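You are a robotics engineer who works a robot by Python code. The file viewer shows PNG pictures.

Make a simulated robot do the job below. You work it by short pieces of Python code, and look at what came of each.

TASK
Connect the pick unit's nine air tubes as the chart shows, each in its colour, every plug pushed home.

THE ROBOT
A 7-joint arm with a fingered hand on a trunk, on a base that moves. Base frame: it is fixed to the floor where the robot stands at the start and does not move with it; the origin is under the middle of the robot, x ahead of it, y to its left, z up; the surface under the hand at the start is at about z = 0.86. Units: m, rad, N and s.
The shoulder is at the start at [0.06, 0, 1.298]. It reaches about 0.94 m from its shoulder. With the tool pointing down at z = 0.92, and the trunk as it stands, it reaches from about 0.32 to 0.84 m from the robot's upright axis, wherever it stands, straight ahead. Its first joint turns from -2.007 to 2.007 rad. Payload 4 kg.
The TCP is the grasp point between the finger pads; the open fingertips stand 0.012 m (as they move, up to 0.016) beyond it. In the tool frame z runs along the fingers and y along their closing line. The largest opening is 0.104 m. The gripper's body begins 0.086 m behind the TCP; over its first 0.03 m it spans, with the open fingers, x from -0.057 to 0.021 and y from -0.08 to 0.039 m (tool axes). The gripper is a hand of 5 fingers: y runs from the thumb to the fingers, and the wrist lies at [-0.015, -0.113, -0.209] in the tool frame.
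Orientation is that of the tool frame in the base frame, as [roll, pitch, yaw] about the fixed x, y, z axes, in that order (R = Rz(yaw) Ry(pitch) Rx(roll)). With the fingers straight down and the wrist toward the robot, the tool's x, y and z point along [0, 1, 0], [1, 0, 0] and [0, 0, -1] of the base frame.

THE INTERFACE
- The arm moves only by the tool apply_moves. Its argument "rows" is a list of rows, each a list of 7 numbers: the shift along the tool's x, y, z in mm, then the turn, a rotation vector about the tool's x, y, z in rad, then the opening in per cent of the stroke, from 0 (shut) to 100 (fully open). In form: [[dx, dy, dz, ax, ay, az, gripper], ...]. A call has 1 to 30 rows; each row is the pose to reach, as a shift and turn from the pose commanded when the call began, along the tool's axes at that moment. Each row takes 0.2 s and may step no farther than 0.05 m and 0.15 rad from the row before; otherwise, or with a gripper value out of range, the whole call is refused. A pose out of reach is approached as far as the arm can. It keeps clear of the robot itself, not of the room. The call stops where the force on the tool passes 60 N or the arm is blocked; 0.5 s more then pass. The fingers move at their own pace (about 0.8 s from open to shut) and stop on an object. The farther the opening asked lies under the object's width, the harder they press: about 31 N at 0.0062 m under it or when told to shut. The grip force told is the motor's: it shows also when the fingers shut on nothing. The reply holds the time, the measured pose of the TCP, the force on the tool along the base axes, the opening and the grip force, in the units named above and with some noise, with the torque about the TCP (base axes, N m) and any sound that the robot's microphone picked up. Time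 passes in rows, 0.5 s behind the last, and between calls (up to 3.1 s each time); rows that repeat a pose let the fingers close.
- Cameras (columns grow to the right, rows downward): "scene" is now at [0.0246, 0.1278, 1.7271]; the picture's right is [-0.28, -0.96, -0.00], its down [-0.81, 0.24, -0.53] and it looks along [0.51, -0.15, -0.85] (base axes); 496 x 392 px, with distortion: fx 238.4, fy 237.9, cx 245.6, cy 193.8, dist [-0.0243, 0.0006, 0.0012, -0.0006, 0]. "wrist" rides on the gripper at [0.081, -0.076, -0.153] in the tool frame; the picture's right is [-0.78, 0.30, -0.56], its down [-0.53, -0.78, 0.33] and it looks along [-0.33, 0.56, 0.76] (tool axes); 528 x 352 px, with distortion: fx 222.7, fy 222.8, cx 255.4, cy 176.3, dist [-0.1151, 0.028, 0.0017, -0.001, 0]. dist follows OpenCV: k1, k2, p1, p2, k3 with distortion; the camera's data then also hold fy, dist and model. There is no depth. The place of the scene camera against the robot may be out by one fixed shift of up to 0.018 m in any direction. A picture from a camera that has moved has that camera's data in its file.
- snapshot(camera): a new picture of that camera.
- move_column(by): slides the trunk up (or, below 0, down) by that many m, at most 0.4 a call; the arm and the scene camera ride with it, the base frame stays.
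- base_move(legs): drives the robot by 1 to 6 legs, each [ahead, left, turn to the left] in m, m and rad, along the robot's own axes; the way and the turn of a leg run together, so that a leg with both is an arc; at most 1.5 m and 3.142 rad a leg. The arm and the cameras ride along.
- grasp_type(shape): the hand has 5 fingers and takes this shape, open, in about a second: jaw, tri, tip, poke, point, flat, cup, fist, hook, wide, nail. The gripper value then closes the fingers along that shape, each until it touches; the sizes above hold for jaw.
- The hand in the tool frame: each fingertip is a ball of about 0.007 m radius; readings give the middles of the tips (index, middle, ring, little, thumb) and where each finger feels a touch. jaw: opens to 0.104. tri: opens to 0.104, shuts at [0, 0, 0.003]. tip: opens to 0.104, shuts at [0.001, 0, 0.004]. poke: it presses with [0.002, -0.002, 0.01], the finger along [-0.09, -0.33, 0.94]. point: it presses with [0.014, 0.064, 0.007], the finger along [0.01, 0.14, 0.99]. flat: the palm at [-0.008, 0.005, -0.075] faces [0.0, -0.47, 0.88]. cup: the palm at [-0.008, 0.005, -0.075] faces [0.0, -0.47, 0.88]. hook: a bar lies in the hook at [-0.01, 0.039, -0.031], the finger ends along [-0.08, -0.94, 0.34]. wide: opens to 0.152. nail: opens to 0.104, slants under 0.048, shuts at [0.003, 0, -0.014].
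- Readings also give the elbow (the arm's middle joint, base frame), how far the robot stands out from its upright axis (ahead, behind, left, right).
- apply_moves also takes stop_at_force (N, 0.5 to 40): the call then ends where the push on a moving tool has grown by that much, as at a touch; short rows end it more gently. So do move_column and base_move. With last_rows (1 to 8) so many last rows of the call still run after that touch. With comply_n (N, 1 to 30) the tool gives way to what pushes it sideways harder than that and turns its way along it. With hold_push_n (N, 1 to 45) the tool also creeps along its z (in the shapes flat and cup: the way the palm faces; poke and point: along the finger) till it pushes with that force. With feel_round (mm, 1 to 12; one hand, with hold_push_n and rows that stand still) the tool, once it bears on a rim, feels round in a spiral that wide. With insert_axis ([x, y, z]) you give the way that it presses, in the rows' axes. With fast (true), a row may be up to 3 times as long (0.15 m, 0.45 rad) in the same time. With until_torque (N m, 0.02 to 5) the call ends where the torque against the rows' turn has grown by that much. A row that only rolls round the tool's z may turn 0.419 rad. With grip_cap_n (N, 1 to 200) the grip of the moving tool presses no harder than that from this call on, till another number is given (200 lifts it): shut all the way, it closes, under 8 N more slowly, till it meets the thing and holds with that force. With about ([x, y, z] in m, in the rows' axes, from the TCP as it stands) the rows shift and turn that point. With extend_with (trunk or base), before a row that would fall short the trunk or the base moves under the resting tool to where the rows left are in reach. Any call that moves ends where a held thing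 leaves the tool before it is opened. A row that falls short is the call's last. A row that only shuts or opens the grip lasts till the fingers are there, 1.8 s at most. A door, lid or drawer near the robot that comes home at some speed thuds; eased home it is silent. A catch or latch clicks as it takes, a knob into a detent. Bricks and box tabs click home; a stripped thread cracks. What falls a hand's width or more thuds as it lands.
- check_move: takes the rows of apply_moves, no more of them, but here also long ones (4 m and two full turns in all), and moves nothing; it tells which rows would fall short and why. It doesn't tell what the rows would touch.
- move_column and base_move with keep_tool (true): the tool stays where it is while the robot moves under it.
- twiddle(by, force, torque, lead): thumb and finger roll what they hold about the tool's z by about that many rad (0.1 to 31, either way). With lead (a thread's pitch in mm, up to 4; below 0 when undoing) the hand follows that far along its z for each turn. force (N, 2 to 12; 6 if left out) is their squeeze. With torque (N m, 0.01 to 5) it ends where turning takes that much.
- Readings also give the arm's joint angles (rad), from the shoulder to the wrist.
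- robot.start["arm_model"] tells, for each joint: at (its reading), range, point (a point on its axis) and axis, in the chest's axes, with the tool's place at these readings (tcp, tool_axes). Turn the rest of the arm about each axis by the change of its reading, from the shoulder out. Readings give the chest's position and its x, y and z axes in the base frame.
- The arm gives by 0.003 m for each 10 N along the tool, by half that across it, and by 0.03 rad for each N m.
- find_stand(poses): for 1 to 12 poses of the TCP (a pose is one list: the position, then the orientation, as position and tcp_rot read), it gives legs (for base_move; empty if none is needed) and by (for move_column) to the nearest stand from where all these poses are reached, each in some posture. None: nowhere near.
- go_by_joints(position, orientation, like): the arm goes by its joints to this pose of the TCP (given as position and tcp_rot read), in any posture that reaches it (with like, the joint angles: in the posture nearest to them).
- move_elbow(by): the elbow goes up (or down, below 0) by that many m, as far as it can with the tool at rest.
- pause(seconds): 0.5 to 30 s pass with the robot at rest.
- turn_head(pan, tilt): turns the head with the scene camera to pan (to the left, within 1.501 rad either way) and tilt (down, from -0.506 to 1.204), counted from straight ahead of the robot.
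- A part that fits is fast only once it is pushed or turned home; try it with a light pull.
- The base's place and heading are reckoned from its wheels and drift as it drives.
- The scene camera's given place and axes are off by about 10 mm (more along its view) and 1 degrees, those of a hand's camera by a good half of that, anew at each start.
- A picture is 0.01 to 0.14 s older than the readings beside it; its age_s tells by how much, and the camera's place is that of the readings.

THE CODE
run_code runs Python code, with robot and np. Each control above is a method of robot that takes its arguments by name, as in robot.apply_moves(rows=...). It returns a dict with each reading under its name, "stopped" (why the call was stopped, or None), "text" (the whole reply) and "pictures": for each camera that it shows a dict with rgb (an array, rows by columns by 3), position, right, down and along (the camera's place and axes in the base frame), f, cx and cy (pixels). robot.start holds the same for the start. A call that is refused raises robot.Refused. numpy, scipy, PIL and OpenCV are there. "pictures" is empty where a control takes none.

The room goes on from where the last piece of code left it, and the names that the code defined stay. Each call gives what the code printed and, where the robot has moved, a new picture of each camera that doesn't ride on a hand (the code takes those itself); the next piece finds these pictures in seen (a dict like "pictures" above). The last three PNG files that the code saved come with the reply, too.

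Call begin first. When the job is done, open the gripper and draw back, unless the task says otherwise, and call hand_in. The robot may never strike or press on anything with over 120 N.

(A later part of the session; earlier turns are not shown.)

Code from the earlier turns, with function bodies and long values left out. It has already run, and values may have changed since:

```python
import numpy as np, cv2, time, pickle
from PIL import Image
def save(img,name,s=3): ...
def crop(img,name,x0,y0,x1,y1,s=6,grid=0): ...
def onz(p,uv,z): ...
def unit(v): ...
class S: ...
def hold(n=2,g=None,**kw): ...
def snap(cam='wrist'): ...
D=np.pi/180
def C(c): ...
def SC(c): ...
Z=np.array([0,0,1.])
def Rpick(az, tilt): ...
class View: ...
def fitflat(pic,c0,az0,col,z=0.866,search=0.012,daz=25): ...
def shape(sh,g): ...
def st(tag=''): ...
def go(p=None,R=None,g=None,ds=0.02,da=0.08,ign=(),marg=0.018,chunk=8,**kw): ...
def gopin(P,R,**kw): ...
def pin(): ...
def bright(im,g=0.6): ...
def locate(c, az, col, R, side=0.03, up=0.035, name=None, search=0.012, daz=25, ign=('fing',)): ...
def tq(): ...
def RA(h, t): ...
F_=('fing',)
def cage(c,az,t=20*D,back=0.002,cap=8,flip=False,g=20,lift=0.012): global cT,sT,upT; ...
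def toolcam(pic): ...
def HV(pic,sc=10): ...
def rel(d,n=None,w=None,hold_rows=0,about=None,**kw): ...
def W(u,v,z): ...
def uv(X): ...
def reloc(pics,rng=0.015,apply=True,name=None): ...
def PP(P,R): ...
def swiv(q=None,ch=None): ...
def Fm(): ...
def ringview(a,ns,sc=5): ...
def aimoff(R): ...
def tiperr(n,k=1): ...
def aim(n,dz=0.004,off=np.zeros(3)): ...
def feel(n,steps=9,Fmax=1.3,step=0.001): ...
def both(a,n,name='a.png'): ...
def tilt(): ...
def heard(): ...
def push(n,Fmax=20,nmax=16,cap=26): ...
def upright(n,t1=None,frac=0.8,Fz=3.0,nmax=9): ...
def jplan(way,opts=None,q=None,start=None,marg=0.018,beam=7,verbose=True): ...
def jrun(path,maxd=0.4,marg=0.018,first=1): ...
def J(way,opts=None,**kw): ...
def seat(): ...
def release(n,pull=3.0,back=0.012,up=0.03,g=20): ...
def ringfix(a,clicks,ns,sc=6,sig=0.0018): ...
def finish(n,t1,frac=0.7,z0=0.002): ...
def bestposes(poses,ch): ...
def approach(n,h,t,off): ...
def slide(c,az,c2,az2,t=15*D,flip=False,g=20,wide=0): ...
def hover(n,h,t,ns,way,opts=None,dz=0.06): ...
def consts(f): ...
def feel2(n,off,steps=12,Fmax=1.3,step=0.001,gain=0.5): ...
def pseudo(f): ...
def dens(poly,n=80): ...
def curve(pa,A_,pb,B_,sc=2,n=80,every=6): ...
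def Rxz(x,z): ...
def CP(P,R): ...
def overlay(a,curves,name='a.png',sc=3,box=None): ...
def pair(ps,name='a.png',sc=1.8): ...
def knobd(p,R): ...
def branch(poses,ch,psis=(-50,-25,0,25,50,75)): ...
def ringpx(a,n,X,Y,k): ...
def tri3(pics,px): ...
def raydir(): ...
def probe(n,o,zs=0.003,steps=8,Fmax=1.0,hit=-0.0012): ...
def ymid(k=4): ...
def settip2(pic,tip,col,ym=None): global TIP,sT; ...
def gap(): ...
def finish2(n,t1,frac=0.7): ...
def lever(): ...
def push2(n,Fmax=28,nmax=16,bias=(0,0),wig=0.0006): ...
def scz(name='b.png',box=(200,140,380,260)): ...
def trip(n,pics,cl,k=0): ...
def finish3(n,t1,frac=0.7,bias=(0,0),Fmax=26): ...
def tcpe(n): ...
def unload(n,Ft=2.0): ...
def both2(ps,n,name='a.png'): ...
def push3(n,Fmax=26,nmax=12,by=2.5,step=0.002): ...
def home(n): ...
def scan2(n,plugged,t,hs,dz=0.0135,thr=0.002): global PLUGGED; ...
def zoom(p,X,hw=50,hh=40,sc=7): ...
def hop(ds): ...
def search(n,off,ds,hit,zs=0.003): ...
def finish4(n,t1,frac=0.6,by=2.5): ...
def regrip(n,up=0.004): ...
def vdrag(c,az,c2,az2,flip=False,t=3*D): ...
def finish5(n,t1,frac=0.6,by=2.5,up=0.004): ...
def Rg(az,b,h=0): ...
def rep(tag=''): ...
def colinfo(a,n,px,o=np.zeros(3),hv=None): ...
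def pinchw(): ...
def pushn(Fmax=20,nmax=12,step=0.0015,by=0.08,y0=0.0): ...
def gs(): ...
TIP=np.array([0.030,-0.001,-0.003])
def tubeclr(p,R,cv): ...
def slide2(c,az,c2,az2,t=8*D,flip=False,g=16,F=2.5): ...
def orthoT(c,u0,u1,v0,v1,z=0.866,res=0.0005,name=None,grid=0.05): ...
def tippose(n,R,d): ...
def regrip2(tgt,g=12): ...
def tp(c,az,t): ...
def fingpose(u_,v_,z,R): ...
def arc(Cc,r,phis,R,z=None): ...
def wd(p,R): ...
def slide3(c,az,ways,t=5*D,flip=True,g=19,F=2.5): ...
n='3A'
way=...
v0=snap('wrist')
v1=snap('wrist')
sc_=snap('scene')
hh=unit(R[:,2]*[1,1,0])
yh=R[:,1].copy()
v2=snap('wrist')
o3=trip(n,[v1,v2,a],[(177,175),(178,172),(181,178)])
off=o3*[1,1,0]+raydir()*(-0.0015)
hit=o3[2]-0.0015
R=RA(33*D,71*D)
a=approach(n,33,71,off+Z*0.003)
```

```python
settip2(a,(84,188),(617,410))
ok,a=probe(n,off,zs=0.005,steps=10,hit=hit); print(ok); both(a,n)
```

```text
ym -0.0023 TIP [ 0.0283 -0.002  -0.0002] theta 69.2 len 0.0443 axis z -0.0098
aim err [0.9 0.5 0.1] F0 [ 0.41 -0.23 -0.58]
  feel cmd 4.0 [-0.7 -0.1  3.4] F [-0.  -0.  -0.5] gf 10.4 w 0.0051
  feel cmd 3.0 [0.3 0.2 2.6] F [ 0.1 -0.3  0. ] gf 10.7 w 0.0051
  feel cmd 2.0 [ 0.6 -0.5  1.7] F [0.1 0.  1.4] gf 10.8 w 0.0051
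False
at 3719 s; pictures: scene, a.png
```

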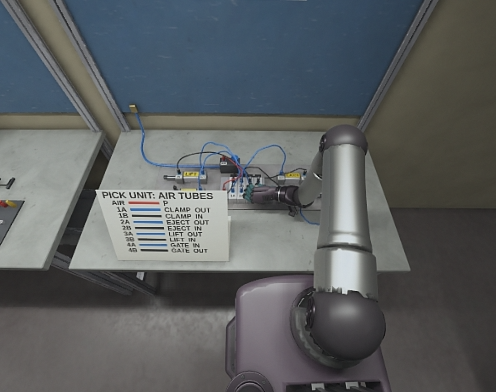

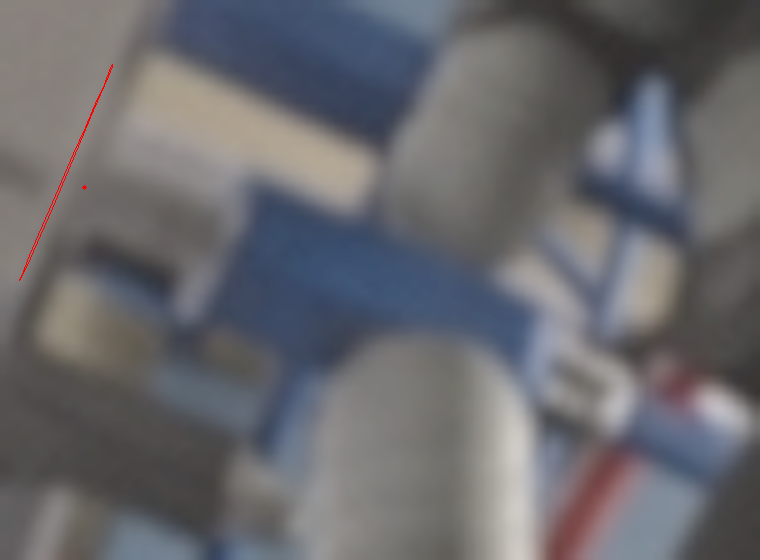

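```python
ok,a,o=search(n,off,(0.0025,-0.002,0.0045,-0.004),hit); print(ok); both(a,n)
```

```text
try 0.0025
aim err [-0.4 -0.5 -1.1] F0 [-0.07  0.13 -0.18]
  feel cmd 4.1 [0.1 0.4 3.7] F [-0.1  0.  -0. ] gf 11.1 w 0.0051
  feel cmd 3.1 [1.  1.  3.3] F [-0.4 -0.2 -0.4] gf 10.9 w 0.0051
  feel cmd 2.1 [1.4 0.9 3.1] F [ 0.  -0.2  0. ] gf 10.3 w 0.0051
  feel cmd 1.1 [ 0.6 -0.9  0.4] F [ 1.8 -0.8  1. ] gf 23.6 w 0.0043
try -0.002
aim err [ 0.4 -0.3 -0.7] F0 [0.17 0.17 0.08]
  feel cmd 4.1 [-0.2  1.6  4.2] F [ 0.1 -0.2 -0.4] gf 11.1 w 0.0044
  feel cmd 3.1 [-0.1 -0.8  2.5] F [-0.2  0.1  1.8] gf 10.6 w 0.0042
try 0.0045
aim err [ 1.6 -0.4  0.4] F0 [-0.28 -0.08 -0.19]
  feel cmd 4.1 [-0.1 -0.6  4. ] F [ 0.2 -0.2 -0.1] gf 10.3 w 0.0051
  feel cmd 3.1 [-0.5 -0.2  3.7] F [ 0.4  0.  -0. ] gf 11.0 w 0.0051
  feel cmd 2.1 [ 0.3 -0.   1.4] F [-0.2 -0.   1.8] gf 11.2 w 0.0051
try -0.004
aim err [ 1.6  0.3 -0.6] F0 [ 0.02 -0.17 -0.09]
  feel cmd 4.1 [-1.1  1.3  3.7] F [-0.2 -0.  -0.2] gf 10.3 w 0.0055
  feel cmd 3.1 [-0.5 -0.   2.4] F [-0.  -0.2  0. ] gf 10.7 w 0.0055
  feel cmd 2.1 [ 0.6 -0.2  2.4] F [-0.4  0.1  0.2] gf 10.9 w 0.0056
  feel cmd 1.1 [ 0.4 -0.6  1.9] F [-0.1  0.3  2.2] gf 23.7 w 0.0049
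False
at 3748 s; pictures: scene, a.png
```

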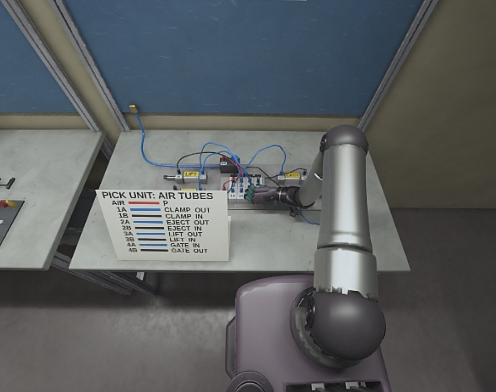

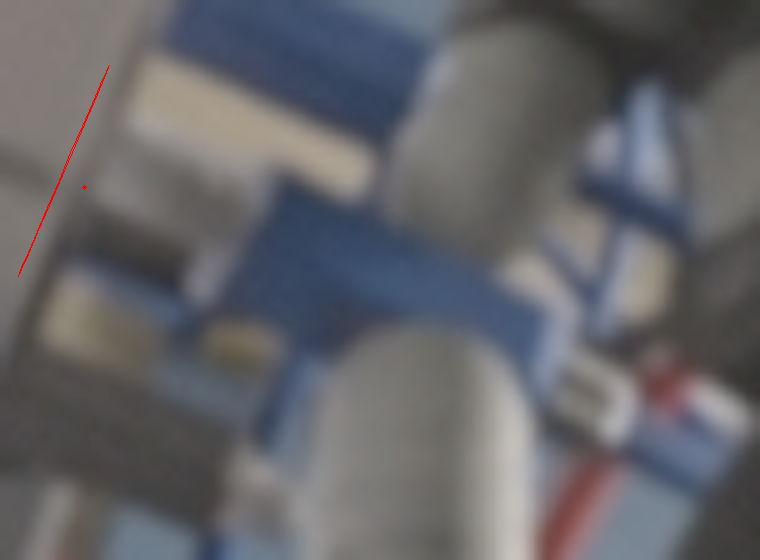

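```python
rel(Z*0.005); hold(4); a=snap('wrist'); gs(); both(a,n)
```

```text
grip ([0.0024, 0.0041, -0.0093], [0.0023, -0.0069, -0.0088]) 0.0206 10.8
at 3750 s; pictures: scene, a.png
```

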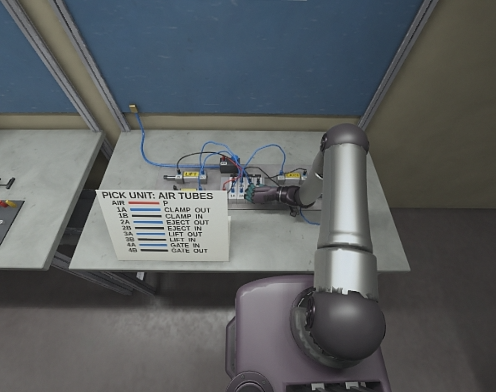

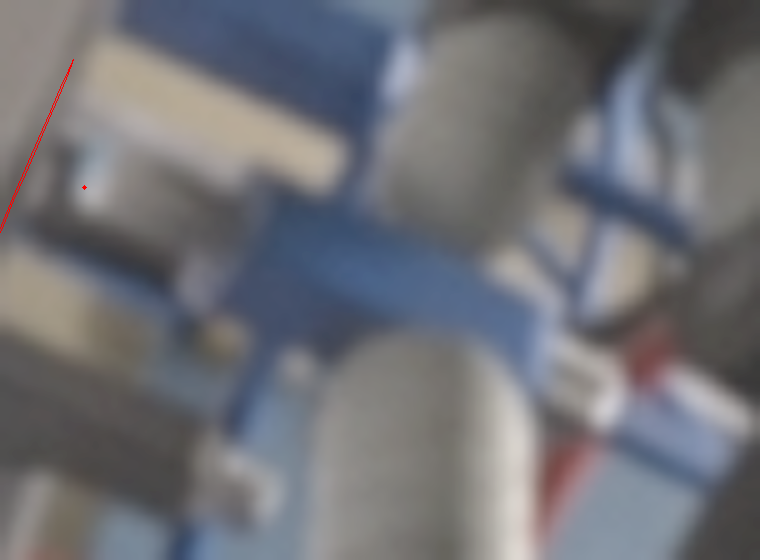

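```python
settip2(a,(99,188),(622,410))
rt=np.cross(raydir(),Z)
o=off+raydir()*0.0022+rt*0.0007
ok,a=probe(n,o,zs=0.005,steps=10,hit=hit); print(ok); both(a,n)
```

```text
ym -0.0018 TIP [ 0.0273 -0.0015 -0.0005] theta 70.2 len 0.0438 axis z -0.0093
aim err [-0.2  0.7 -0.3] F0 [-0.18 -0.22 -0.17]
  feel cmd 4.0 [ 0.5 -0.7  4.6] F [-0.2 -0.1 -0.2] gf 11.0 w 0.0049
  feel cmd 3.0 [-1.1  1.2  3.7] F [-0.1 -0.1 -0. ] gf 10.1 w 0.0049
  feel cmd 2.0 [ 0.3 -0.7  2.9] F [0.3 0.4 2.3] gf 24.2 w 0.005
False
at 3757 s; pictures: scene, a.png
```

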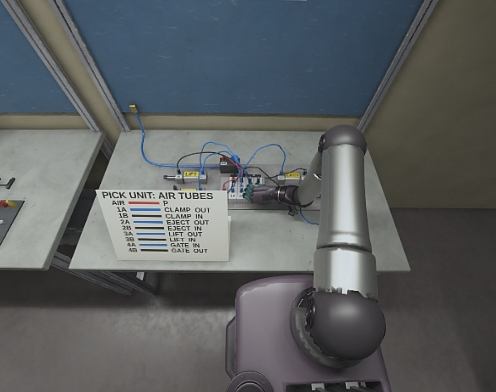

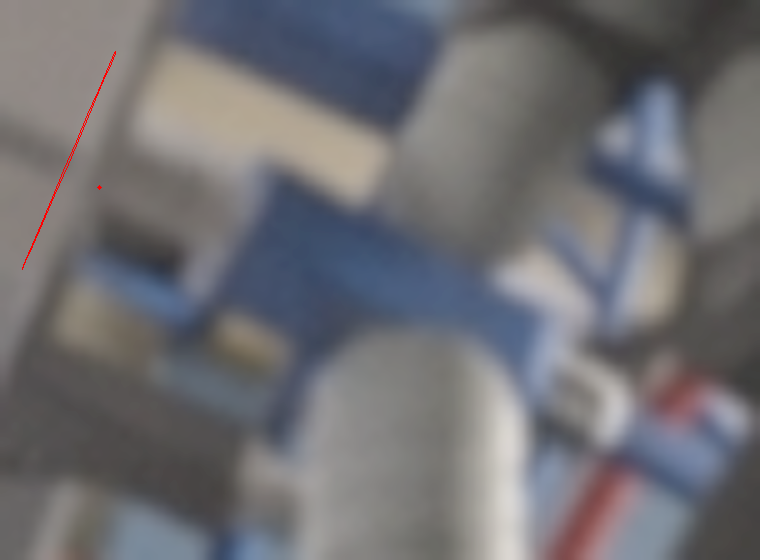

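```python
rel(Z*0.004); hold(2)
settip2(a,(97,176),(622,410))
ok,a,o=search(n,off,(0.0034,0.001,0.0062,-0.001),hit); print(ok); both(a,n); gs()
```

```text
ym -0.0022 TIP [ 0.0287 -0.0019 -0.0029] theta 72.6 len 0.0441 axis z -0.0109
try 0.0034
aim err [-0.3  1.2  0. ] F0 [-0.33  0.05 -0.41]
  feel cmd 4.1 [-0.9 -0.4  3.8] F [ 0.1  0.2 -0. ] gf 10.2 w 0.0053
  feel cmd 3.1 [-0.7 -0.6  2.9] F [ 0.1 -0.5 -0.1] gf 10.4 w 0.0053
  feel cmd 2.1 [0.9 0.  2. ] F [-0.1  0.   0.1] gf 10.9 w 0.0053
  feel cmd 1.1 [-0.4 -0.9  1.7] F [0.5 0.4 2.1] gf 18.6 w 0.0044
try 0.001
aim err [0.  0.3 0.2] F0 [-0.01 -0.02 -0.04]
  feel cmd 4.1 [ 0.2 -0.4  4.7] F [-0.4  0.1  0.2] gf 10.6 w 0.0049
  feel cmd 3.1 [0.1 0.1 2.1] F [ 0.2  0.1 -0.2] gf 10.7 w 0.0049
  feel cmd 2.1 [ 0.7 -0.5  1.9] F [-0.1 -0.2  0.5] gf 11.0 w 0.0049
  feel cmd 1.1 [ 0.9 -0.2  1.4] F [ 1.  -0.   1.6] gf 10.7 w 0.0049
try 0.0062
aim err [-0.1 -0.9 -0.8] F0 [ 0.14 -0.12  0.19]
  feel cmd 4.1 [ 0.  -0.5  3.6] F [-0.2  0.2  0.1] gf 11.2 w 0.0049
  feel cmd 3.1 [ 1.5 -1.   2.5] F [-0.1  0.1  1.5] gf 10.4 w 0.005
try -0.001
aim err [-0.2  0.1  0.5] F0 [-0.13  0.16 -0.01]
  feel cmd 4.1 [ 1.5 -1.1  3.8] F [ 0.1 -0.4 -0.5] gf 10.9 w 0.0049
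  feel cmd 3.1 [ 0.1 -1.2  3.5] F [-0.1  0.  -0.4] gf 10.9 w 0.0049
  feel cmd 2.1 [-0.7 -0.8  3.1] F [ 0.1  0.  -0.2] gf 10.5 w 0.005
  feel cmd 1.1 [-0.5 -1.2  2.8] F [0.2 0.2 1.8] gf 10.9 w 0.0049
False
  grip ([0.0022, 0.0035, -0.0084], [0.0016, -0.0071, -0.0089]) 0.0205 10.9
at 3790 s; pictures: scene, a.png
```

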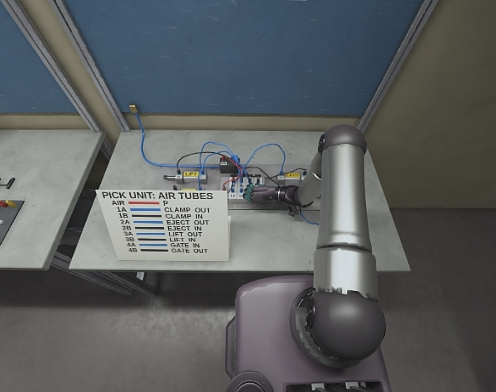

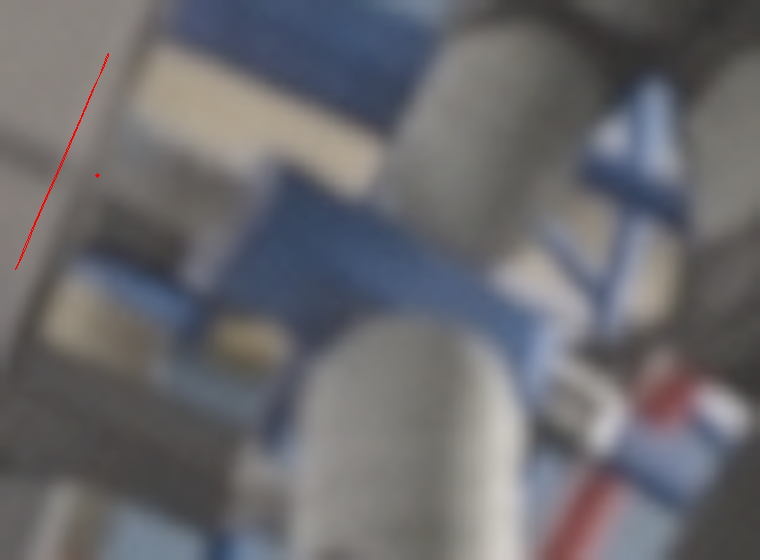

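```python
rel(Z*0.006); rel(-np.cross(raydir(),Z)*0.004); hold(4); b1=snap('wrist'); b1b=snap('wrist')
rel(np.cross(raydir(),Z)*0.004+Z*0.008); hold(4); b2=snap('wrist'); gs()
Image.fromarray(np.vstack([bright(View(toolcam(p),np.array([0.02,-0.001,-0.004]),24,14,20,raw=True).dot(TIP,r=2).im,0.7) for p in (b1,b2)])).save('a.png')
Image.fromarray(np.hstack([bright(HV(p).dot(TIP,r=2).im,0.7) for p in (b1,b2)])).save('b.png')
```

```text
grip ([0.0034, 0.0039, -0.0086], [0.0053, -0.0071, -0.0109]) 0.0194 10.8
at 3796 s; pictures: scene, a.png, b.png
```

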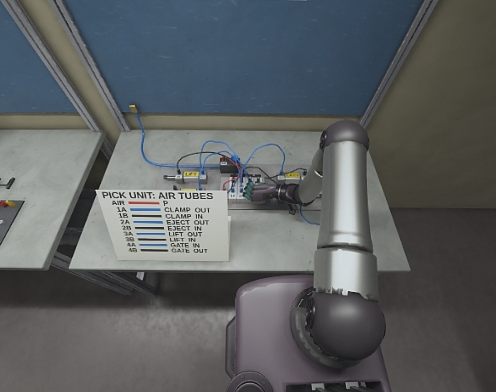

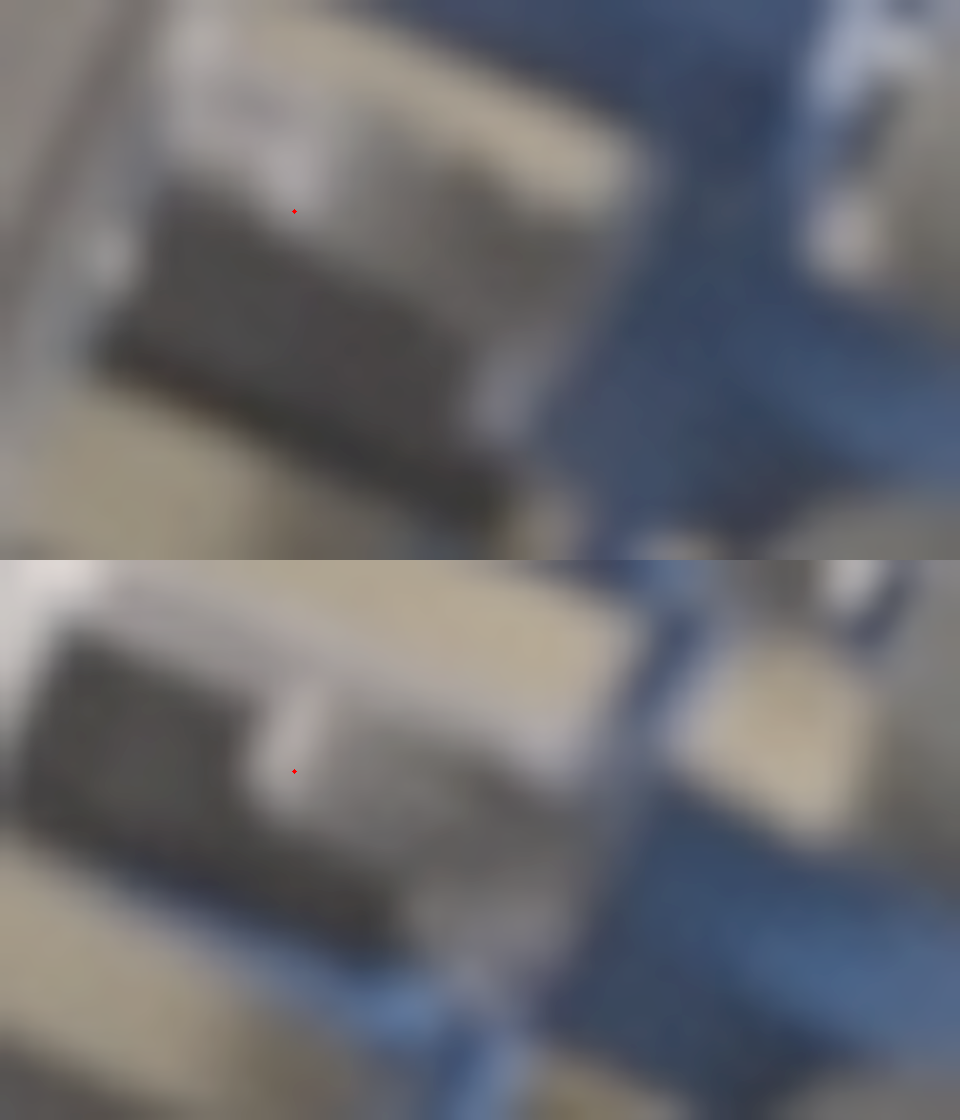

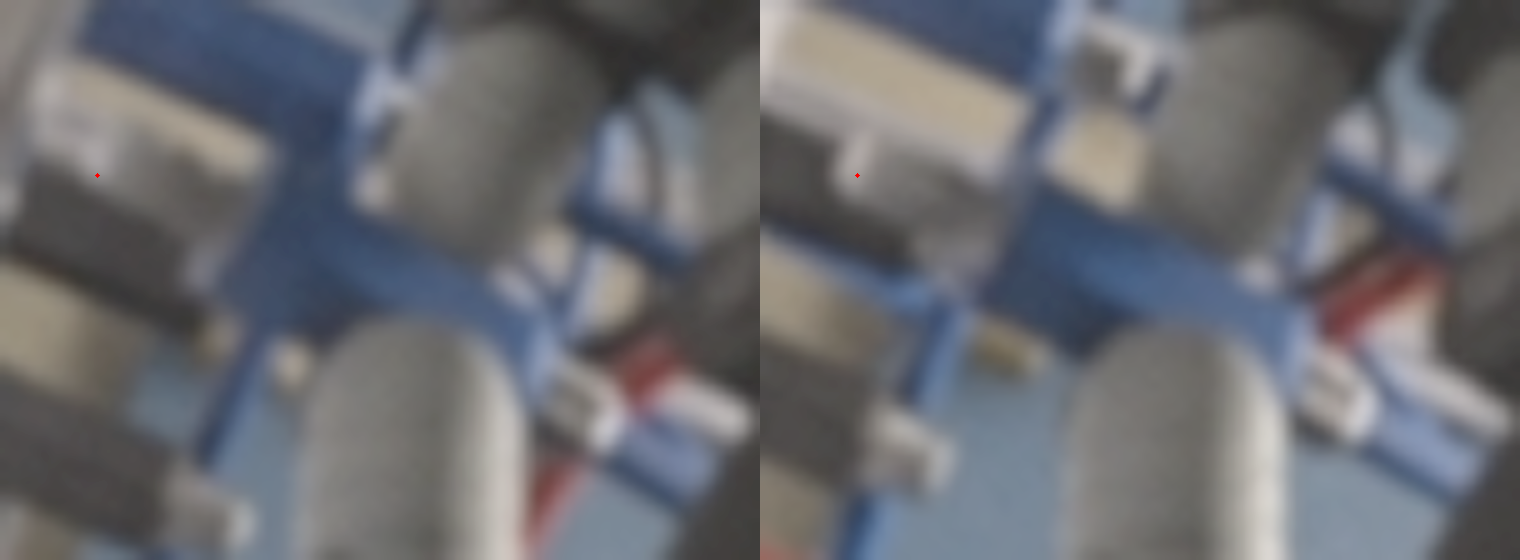

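```python
settip2(b2,(82,156),(615,416),ym=-0.0021)
off=o3*[1,1,0]; hit=-0.0005
ok,a=probe(n,off+raydir()*(-0.0012),zs=0.004,steps=10,hit=hit); print(ok)
if not ok: ok,a,o=search(n,off,(0.0008,-0.0032),hit); print(ok)
both(a,n); gs()
```

```text
ym -0.0021 TIP [ 0.0309 -0.0018 -0.0044] theta 77.4 len 0.0462 axis z -0.0107
aim err [ 0.1 -0.6  0.8] F0 [-0.51 -0.1  -0.35]
  feel cmd 3.0 [-0.9  0.2  2.5] F [-0.1  0.  -0.3] gf 11.0 w 0.0054
  feel cmd 2.0 [-0.4  0.3  2.5] F [ 0.  -0.  -0.1] gf 10.8 w 0.0054
  feel cmd 1.0 [ 1.7 -0.1  0.5] F [ 0.1 -0.1 -0.4] gf 10.8 w 0.0054
  feel cmd 0.0 [ 0.1  0.1 -0.2] F [0.4 0.4 0.8] gf 10.4 w 0.0054
  feel cmd -1.0 [-1.5 -1.2 -0.7] F [1.1 0.  1. ] gf 24.0 w 0.0047
True
  grip ([0.001, 0.0031, -0.0094], [0.002, -0.0077, -0.0092]) 0.0214 24.0
at 3804 s; pictures: scene, a.png
```

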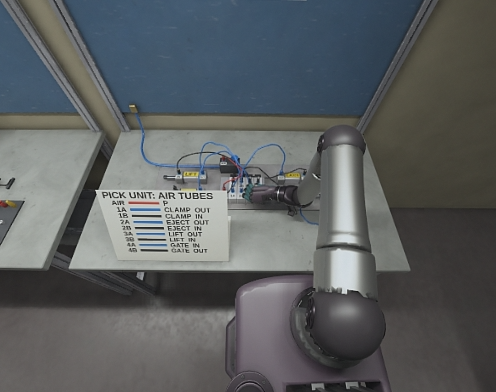

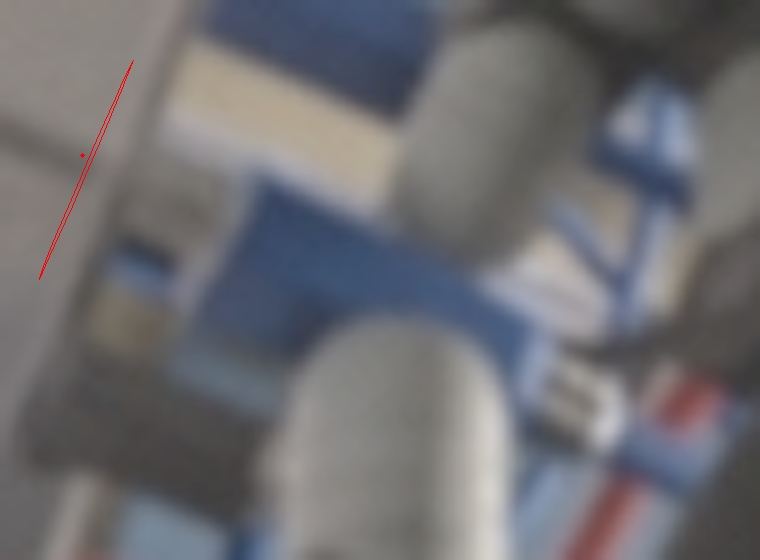

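```python
hold(3,0,grip_cap_n=30); rep('30'); pushn(5,6,0.001,0); gs(); print(pinchw())
a=snap('wrist'); both(a,n)
```

```text
30 h 10.4 y 0.9 z 28.0 | Fh -0.6 Fy -1.6 Fz 0.9 [0.0034, 0.0084, -0.0123] [0.0038, -0.0118, -0.0159] 30.3 []
dn h 11.9 y 0.4 z 25.6 | Fh -1.2 Fy -2.1 Fz 3.6 [0.0034, 0.0084, -0.0123] [0.0038, -0.0118, -0.0159] 29.8 []
dn h 11.8 y 0.1 z 25.4 | Fh -0.6 Fy -0.8 Fz 4.1 [0.0034, 0.0084, -0.0123] [0.0038, -0.0118, -0.0159] 30.0 []
dn h 11.7 y -0.1 z 25.4 | Fh -0.6 Fy -0.1 Fz 4.9 [0.0034, 0.0084, -0.0123] [0.0038, -0.0118, -0.0159] 29.7 []
dn h 11.8 y -0.2 z 25.1 | Fh -0.3 Fy 0.0 Fz 5.5 [0.0034, 0.0084, -0.0123] [0.0038, -0.0118, -0.0159] 30.3 []
  grip ([0.0016, 0.0038, -0.0094], [0.0034, -0.0081, -0.0084]) 0.0205 30.3
[ 3.7 -2.  24. ]
at 3808 s; pictures: scene, a.png
```

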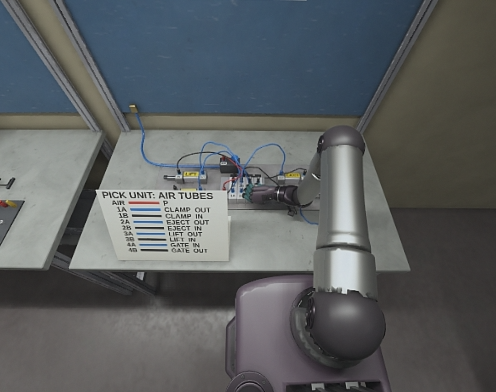

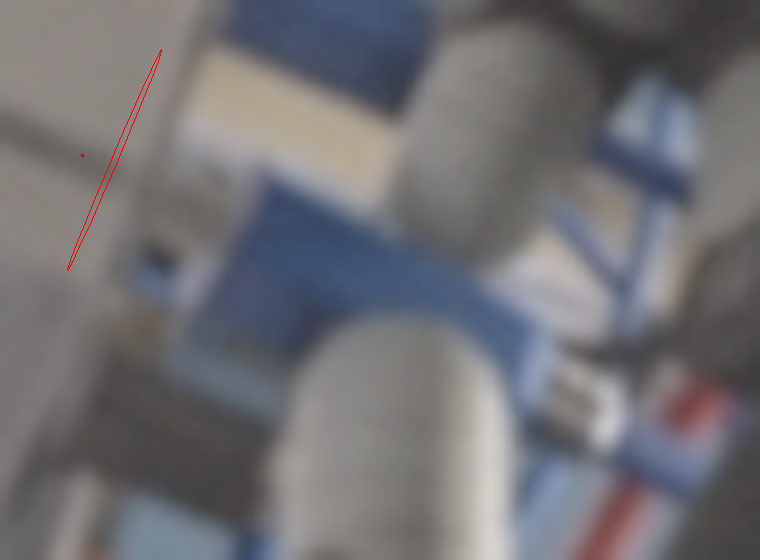

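```python
colinfo(a,n,(615,415),o3)
print(o3@hh,o3@yh)
for k in range(3):
    rel(-hh*0.001+yh*0.0003,1,hold_rows=2); rep('up')
print(pinchw()); a=snap('wrist'); both(a,n)
```

```text
height 41.1  lateral(left of ray) -3.5 ray az 56
-0.0011585798184381103 -0.0002708502521208289
up h 10.9 y 0.4 z 25.7 | Fh -0.5 Fy -0.4 Fz 6.4 [0.0034, 0.0084, -0.0123] [0.0038, -0.0118, -0.0159] 30.1 []
up h 9.9 y 1.9 z 25.4 | Fh 0.4 Fy 0.3 Fz 4.4 [0.0034, 0.0084, -0.0123] [0.0028, -0.0119, -0.0152] 30.0 []
up h 8.9 y 0.7 z 24.7 | Fh 1.7 Fy -1.0 Fz 2.7 [0.0034, 0.0084, -0.0123] [0.0028, -0.0119, -0.0152] 30.6 []
[ 0.5 -1.  23.3]
at 3810 s; pictures: scene, a.png
```

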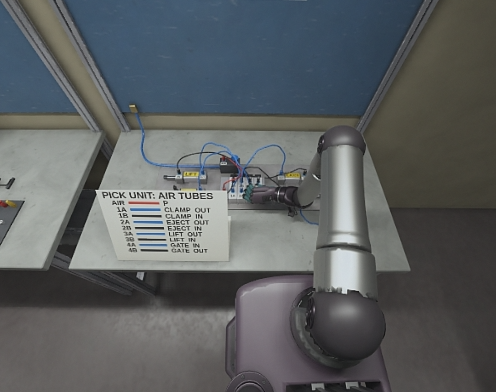

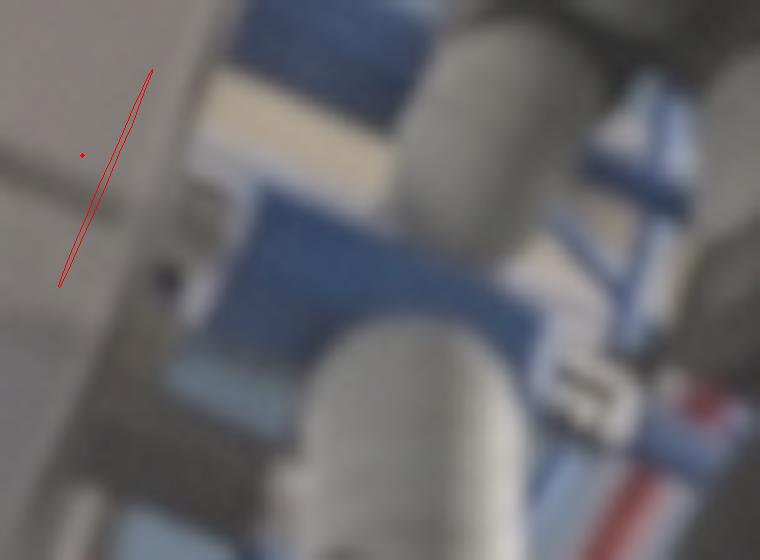

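```python
colinfo(a,n,(635,412),o3)
sn=pushn(21,14,by=0.12); print(sn); gs(); print(pinchw())
a=snap('wrist'); both(a,n)
```

```text
height 43.2  lateral(left of ray) -1.0 ray az 56
dn h 8.9 y 1.8 z 22.6 | Fh 0.7 Fy 0.2 Fz 4.1 [0.0036, 0.0072, -0.0142] [0.0028, -0.0119, -0.0152] 30.3 []
dn h 8.8 y 2.0 z 22.3 | Fh 0.2 Fy 0.3 Fz 6.8 [0.0036, 0.0072, -0.0142] [0.0028, -0.0119, -0.0152] 29.5 []
dn h 8.7 y 2.1 z 22.1 | Fh -1.8 Fy 1.0 Fz 11.0 [0.0036, 0.0072, -0.0142] [0.0014, -0.0121, -0.0156] 30.1 []
dn h 9.0 y 2.4 z 21.3 | Fh -2.2 Fy 1.6 Fz 12.4 [0.0042, 0.0086, -0.0135] [0.0014, -0.0121, -0.0156] 29.7 []
dn h 8.8 y 2.2 z 20.8 | Fh -1.4 Fy 1.8 Fz 13.0 [0.0044, 0.0086, -0.0132] [0.0014, -0.0115, -0.0152] 29.8 []
dn h 9.2 y 1.7 z 19.5 | Fh -0.8 Fy 2.4 Fz 13.9 [0.0044, 0.0086, -0.0132] [0.0014, -0.0115, -0.0152] 30.1 []
dn h 8.5 y 0.8 z 18.4 | Fh -0.5 Fy 0.8 Fz 17.3 [0.0044, 0.0086, -0.0132] [0.0014, -0.0115, -0.0152] 30.2 []
dn h 7.7 y 1.3 z 17.0 | Fh -1.0 Fy 1.2 Fz 17.1 [0.0044, 0.0086, -0.0132] [0.0014, -0.0115, -0.0152] 30.2 []
dn h 8.5 y 0.3 z 14.9 | Fh -0.6 Fy 1.0 Fz 13.3 [0.0044, 0.0086, -0.0132] [0.0014, -0.0115, -0.0152] 29.7 []
dn h 7.8 y 1.2 z 13.5 | Fh -0.3 Fy 0.1 Fz 12.5 [0.0044, 0.0086, -0.0132] [0.0014, -0.0115, -0.0152] 30.2 ['heard: snap']
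True
  grip ([0.0029, 0.004, -0.0095], [0.0014, -0.0074, -0.009]) 0.0204 30.2
[-0.4 -0.2 12.9]
at 3818 s; pictures: scene, a.png
```

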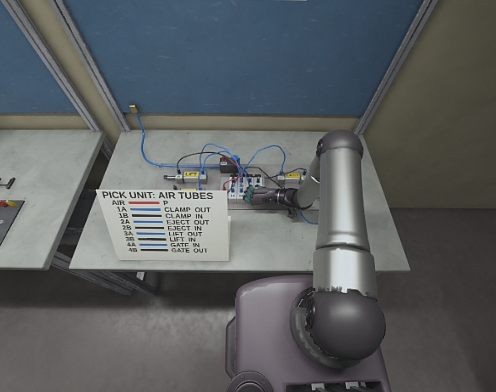

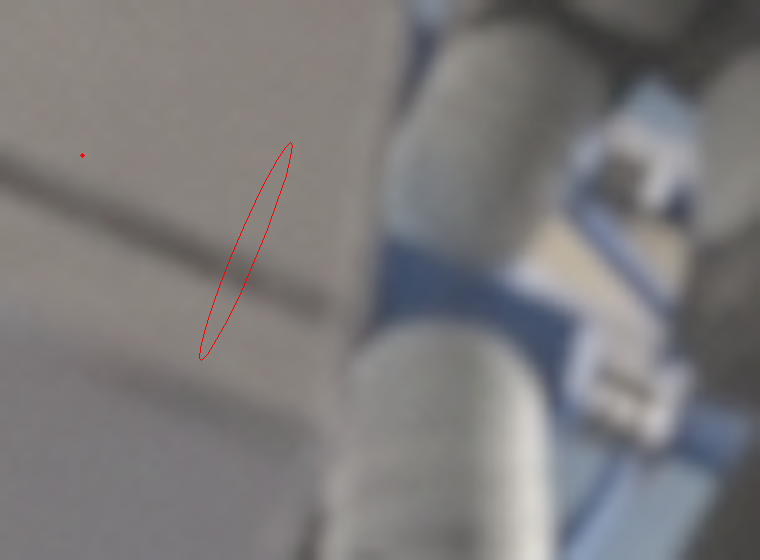

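```python
colinfo(a,n,(675,425),o3)
ok=release(n,back=0.03,up=0.02,g=15); print(ok)
rel(-hh*0.02-yh*0.02+Z*0.02,4); rel(Z*0.04-hh*0.01,4); st()
a=snap('wrist'); save(a['rgb'],'b.png',2)
J([PP(W(0.55,-0.05,1.08),RA(33*D,62*D)),PP(W(0.56,-0.08,1.2),RA(30*D,40*D))],[(0,20),(0,20)])
hold(3); s0=snap('wrist'); save(s0['rgb'],'a.png',2)
```

```text
height 34.7  lateral(left of ray) 0.1 ray az 56
pull [ 1.92  1.47 -3.77] steps 3 tip [ -4.8  -5.1 -11.9]
released uv [0.6156 0.0167 0.9494] F [-0.7, -0.4, 0.5] w 0.0176 gf 0.1 touch None stop None
True
 uv [ 0.6027 -0.017   1.0095] F [0.3, 0.1, 1.2] w 0.0176 gf 0.1 touch None stop None
plan psi [-2.  0.  0.] clr (0.1173, 'self', '', 0) lim 0.71 q1 [ 0.32  0.57  0.    1.87 -2.1  -1.15 -0.18]
at 3834 s; pictures: scene, b.png, a.png
```

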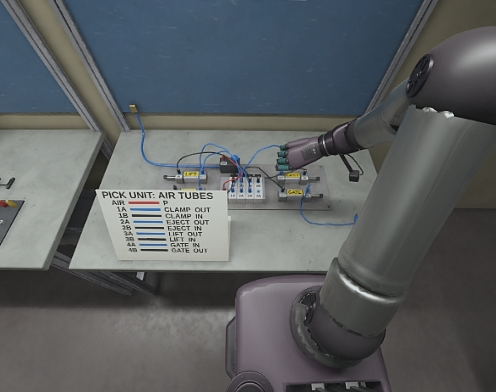

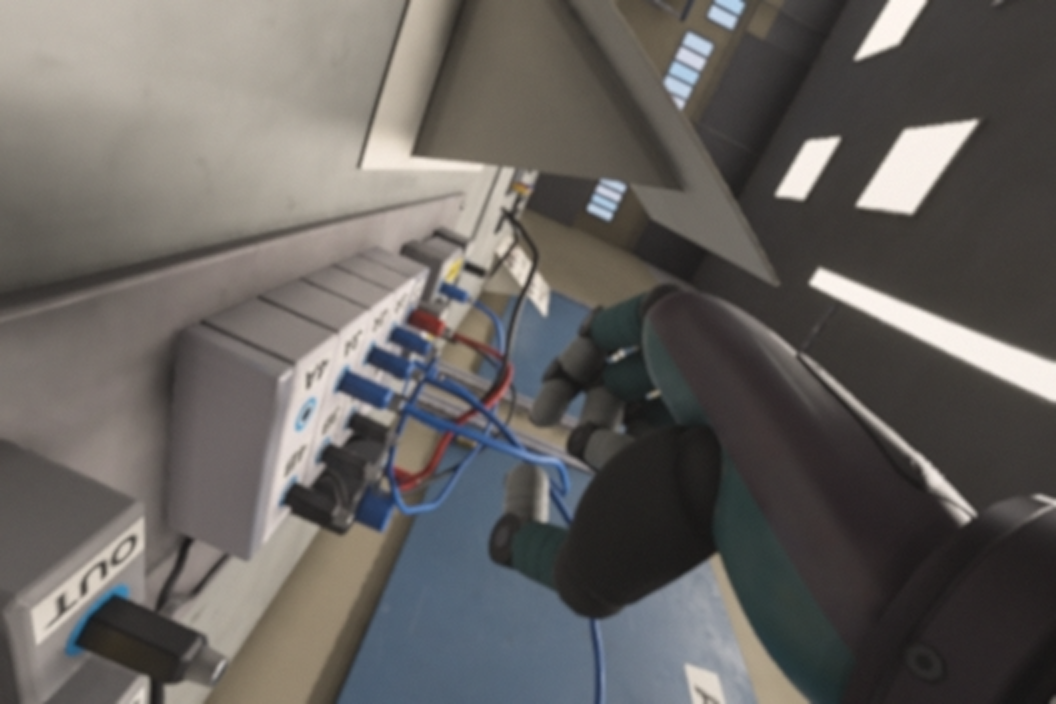

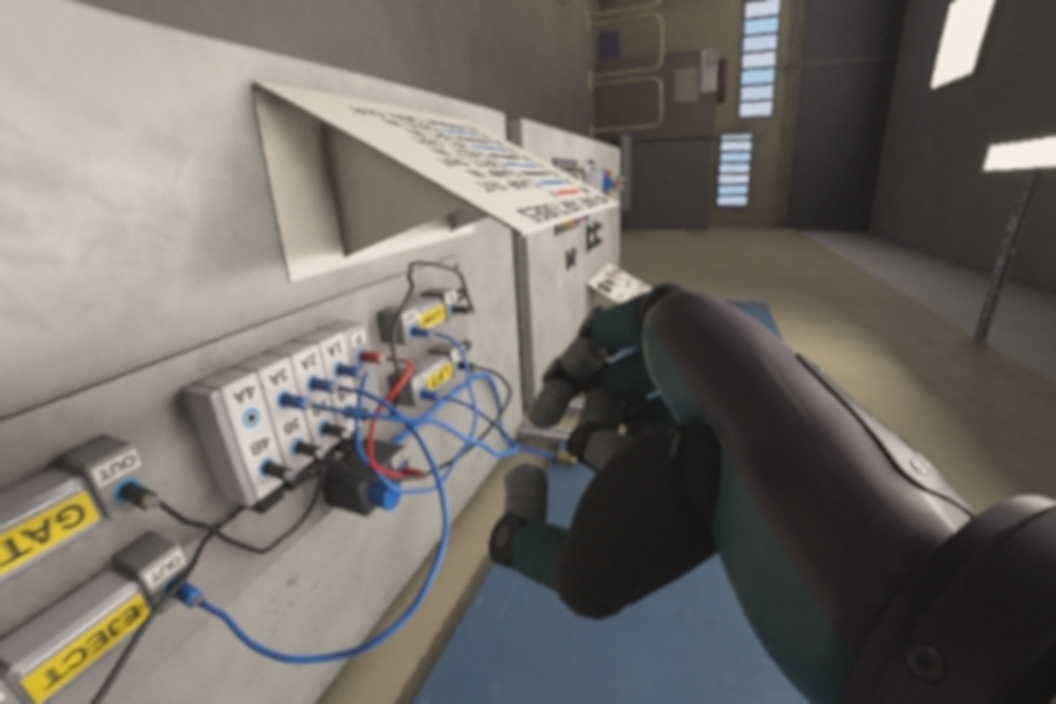

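```python
sc_=snap('scene'); c=SC(sc_); X=onz(c,(357,217),0.866); print(uv(X))
way=[PP(W(0.62,-0.18,1.2),Rg(165,32,-5)),PP(W(0.62,-0.26,1.18),Rg(120,18,-10)),PP(W(0.60,-0.33,1.15),Rg(70,10,0)),PP(W(0.56,-0.38,1.08),Rpick(20*D,8*D)),PP(W(0.52,-0.41,1.0),Rpick(350*D,12*D))]
path=jplan(way,[(-20,0,20,40)]*5)
for x in path[::3]: print(x[2].round(2))
```

```text
[ 0.5324 -0.4333  0.866 ]
plan psi [-0.  0.  0.  0.  0.  0.] clr (0.1393, 'self', '', 29) lim 0.66 q1 [ 0.48  1.01 -0.    1.83  1.41 -0.57 -0.14]
[ 0.32  0.57 -0.    1.88 -2.1  -1.15 -0.18]
[ 0.41  0.57  0.    1.88 -1.96 -1.02 -0.  ]
[ 0.45  0.57  0.    1.86 -1.83 -0.85  0.21]
[ 0.52  0.59  0.    1.89 -1.66 -0.77  0.39]
[ 0.57  0.61  0.    1.89 -1.52 -0.65  0.6 ]
[ 0.57  0.6   0.    1.96 -1.19 -0.51  0.61]
[ 0.57  0.61  0.    1.98 -0.8  -0.36  0.57]
[ 0.53  0.65  0.    1.99 -0.04 -0.28  0.17]
[ 0.5   0.72  0.    1.97  0.78 -0.31 -0.29]
[ 0.48  0.83 -0.    1.91  1.25 -0.43 -0.39]
[ 0.48  1.01 -0.    1.83  1.41 -0.57 -0.14]
at 3834 s; pictures: none, as the robot has not moved
```

```python
jrun(path); shape('nail',20); hold(2); a=snap('wrist'); save(a['rgb'],'b.png',2)
orthoT(C(a),0.42,0.68,-0.55,-0.2,name='c.png')
c1,az1,q_=fitflat(a,W(0.532,-0.43,0.866),350*D,'blue',search=0.02,daz=40); print(uv(c1),az1/D,q_)
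```

```text
[ 0.5305 -0.4217  0.866 ] 341.8345508311803 0.7491100289567315
at 3852 s; pictures: scene, b.png, c.png
```

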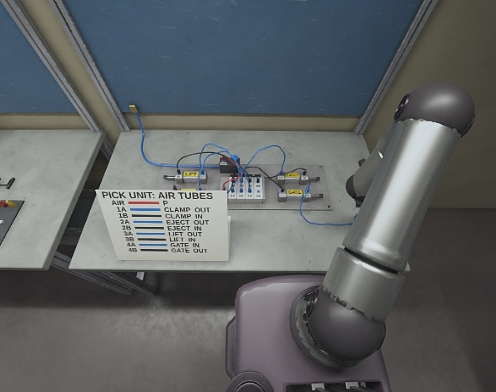

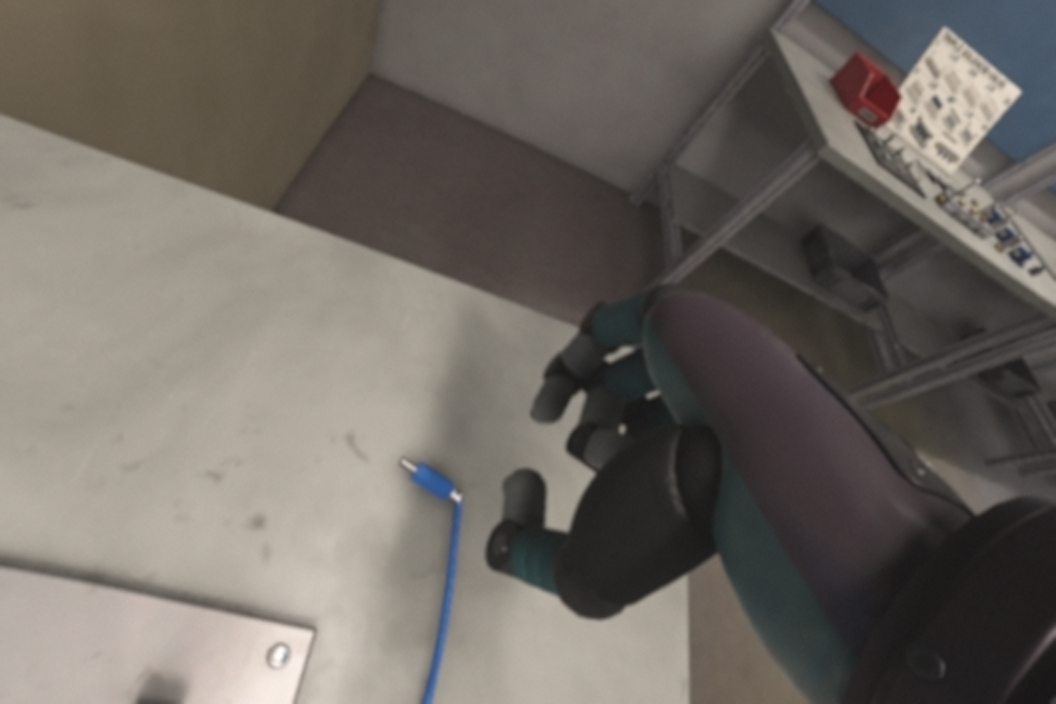

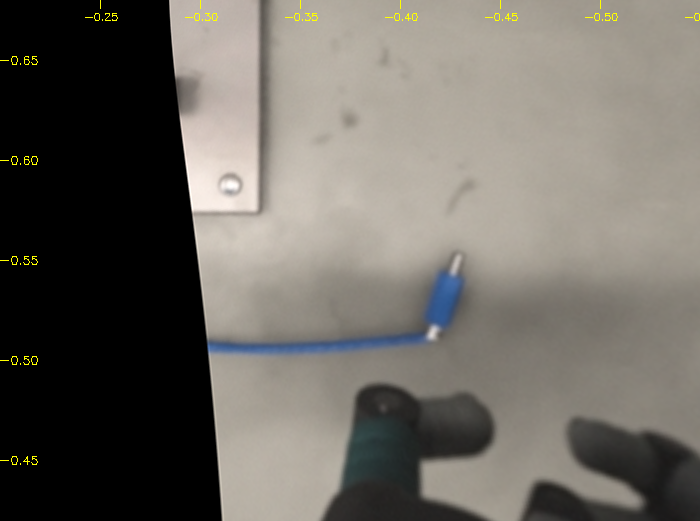

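```python
R=Rpick(az1,14*D)
c1,az1=locate(c1,az1,'blue',R,side=0.022,up=0.04,name='c.png')
cage(c1,az1,t=15*D,back=0.0035); b0=snap('wrist')
seat(); hold(1,0,grip_cap_n=22); gopin(pin()+Z*0.04,S.R,ign=F_); hold(3); gs()
a=snap('wrist'); Image.fromarray(np.hstack([bright(HV(p).im,0.6) for p in (b0,a)])).save('a.png'); save(a['rgb'],'b.png',2)
```

```text
plug uv [ 0.5312 -0.4201  0.866 ] az 342.3 q 0.76
down: z 0.8533 stopped [None, None, None, None, [-0.0016, -0.0205, -0.0079]]
  pin z 0.8680833743826281 [None, None, None, None, [-0.0027, -0.0212, -0.0078]]
shut uv [ 0.5271 -0.4209  0.853 ] F [-0.8, 0.6, 3.35] w 0.0093 gf 5.1 touch [[0.0021, 0.0069, -0.0117], None, None, None, [0.0019, -0.0079, -0.0123]] stop None
up uv [ 0.5273 -0.4215  0.8632] F [-0.01, 0.36, -0.06] w 0.0073 gf 4.9 touch [[0.0032, 0.0052, -0.0115], None, None, None, [0.0013, -0.0081, -0.0128]] stop None
seated uv [ 0.5273 -0.4215  0.8632] F [0.02, -0.05, -0.09] w 0.0073 gf 5.1 touch [[0.0033, 0.005, -0.0112], None, None, None, [0.0018, -0.009, -0.0118]] stop None
  grip ([0.0029, 0.0054, -0.0121], [0.0024, -0.008, -0.0119]) 0.0248 5.3
at 3872 s; pictures: scene, c.png, a.png, b.png
```

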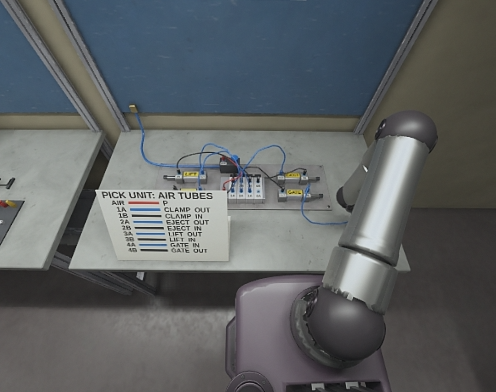

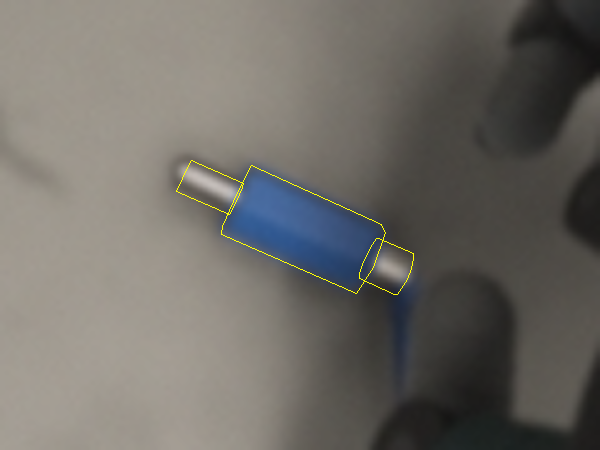

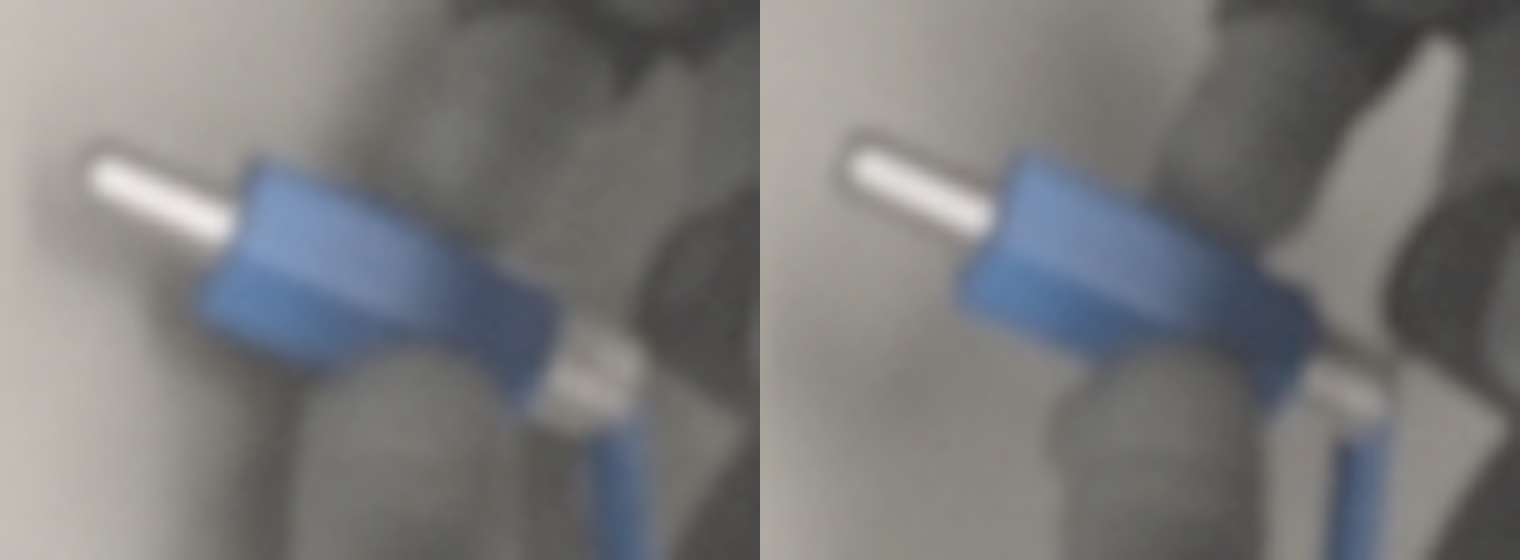

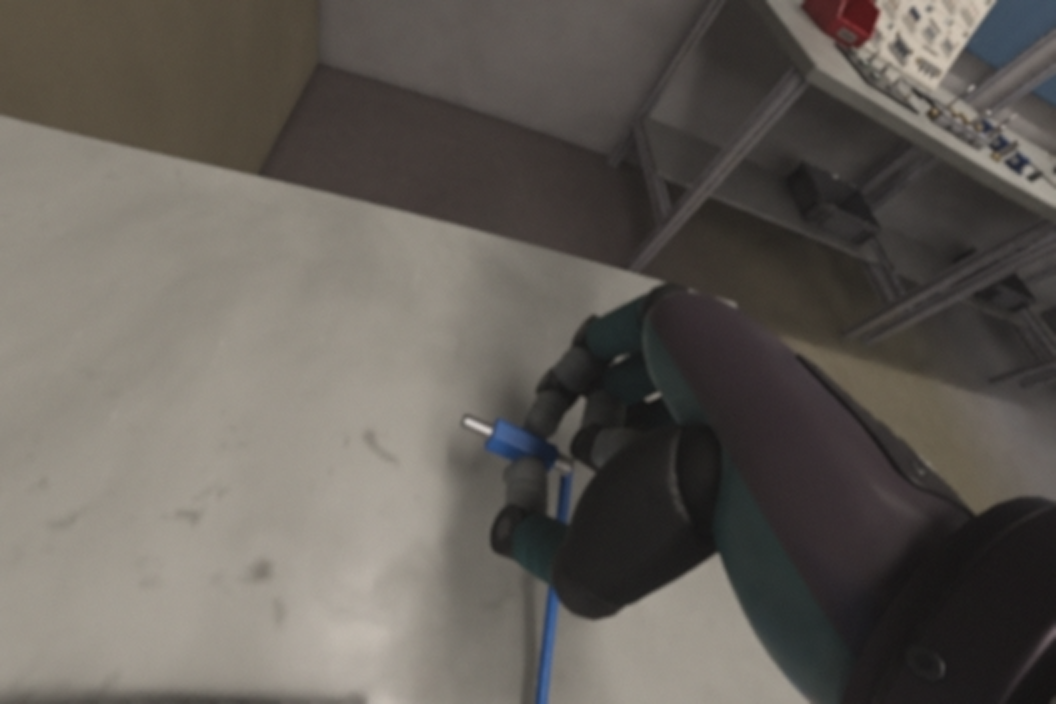

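```python
hold(8,0,grip_cap_n=30); gs(); st()
hold(8,0,grip_cap_n=24); gs(); st()
a=snap('wrist'); Image.fromarray(bright(HV(a).im,0.6)).save('a.png')
```

```text
grip ([0.0027, 0.005, -0.0119], [0.0021, -0.0078, -0.0119]) 0.0248 5.0
 uv [ 0.5289 -0.4214  0.9044] F [-0.04, 0.05, -0.11] w 0.0076 gf 5.0 touch [[0.0027, 0.005, -0.0119], None, None, None, [0.0021, -0.0078, -0.0119]] stop None
  grip ([0.0031, 0.0052, -0.0115], [0.0019, -0.0086, -0.0128]) 0.0248 4.8
 uv [ 0.5289 -0.4214  0.9044] F [-0.23, 0.15, -0.14] w 0.0076 gf 4.8 touch [[0.0031, 0.0052, -0.0115], None, None, None, [0.0019, -0.0086, -0.0128]] stop None
at 3875 s; pictures: scene, a.png
```

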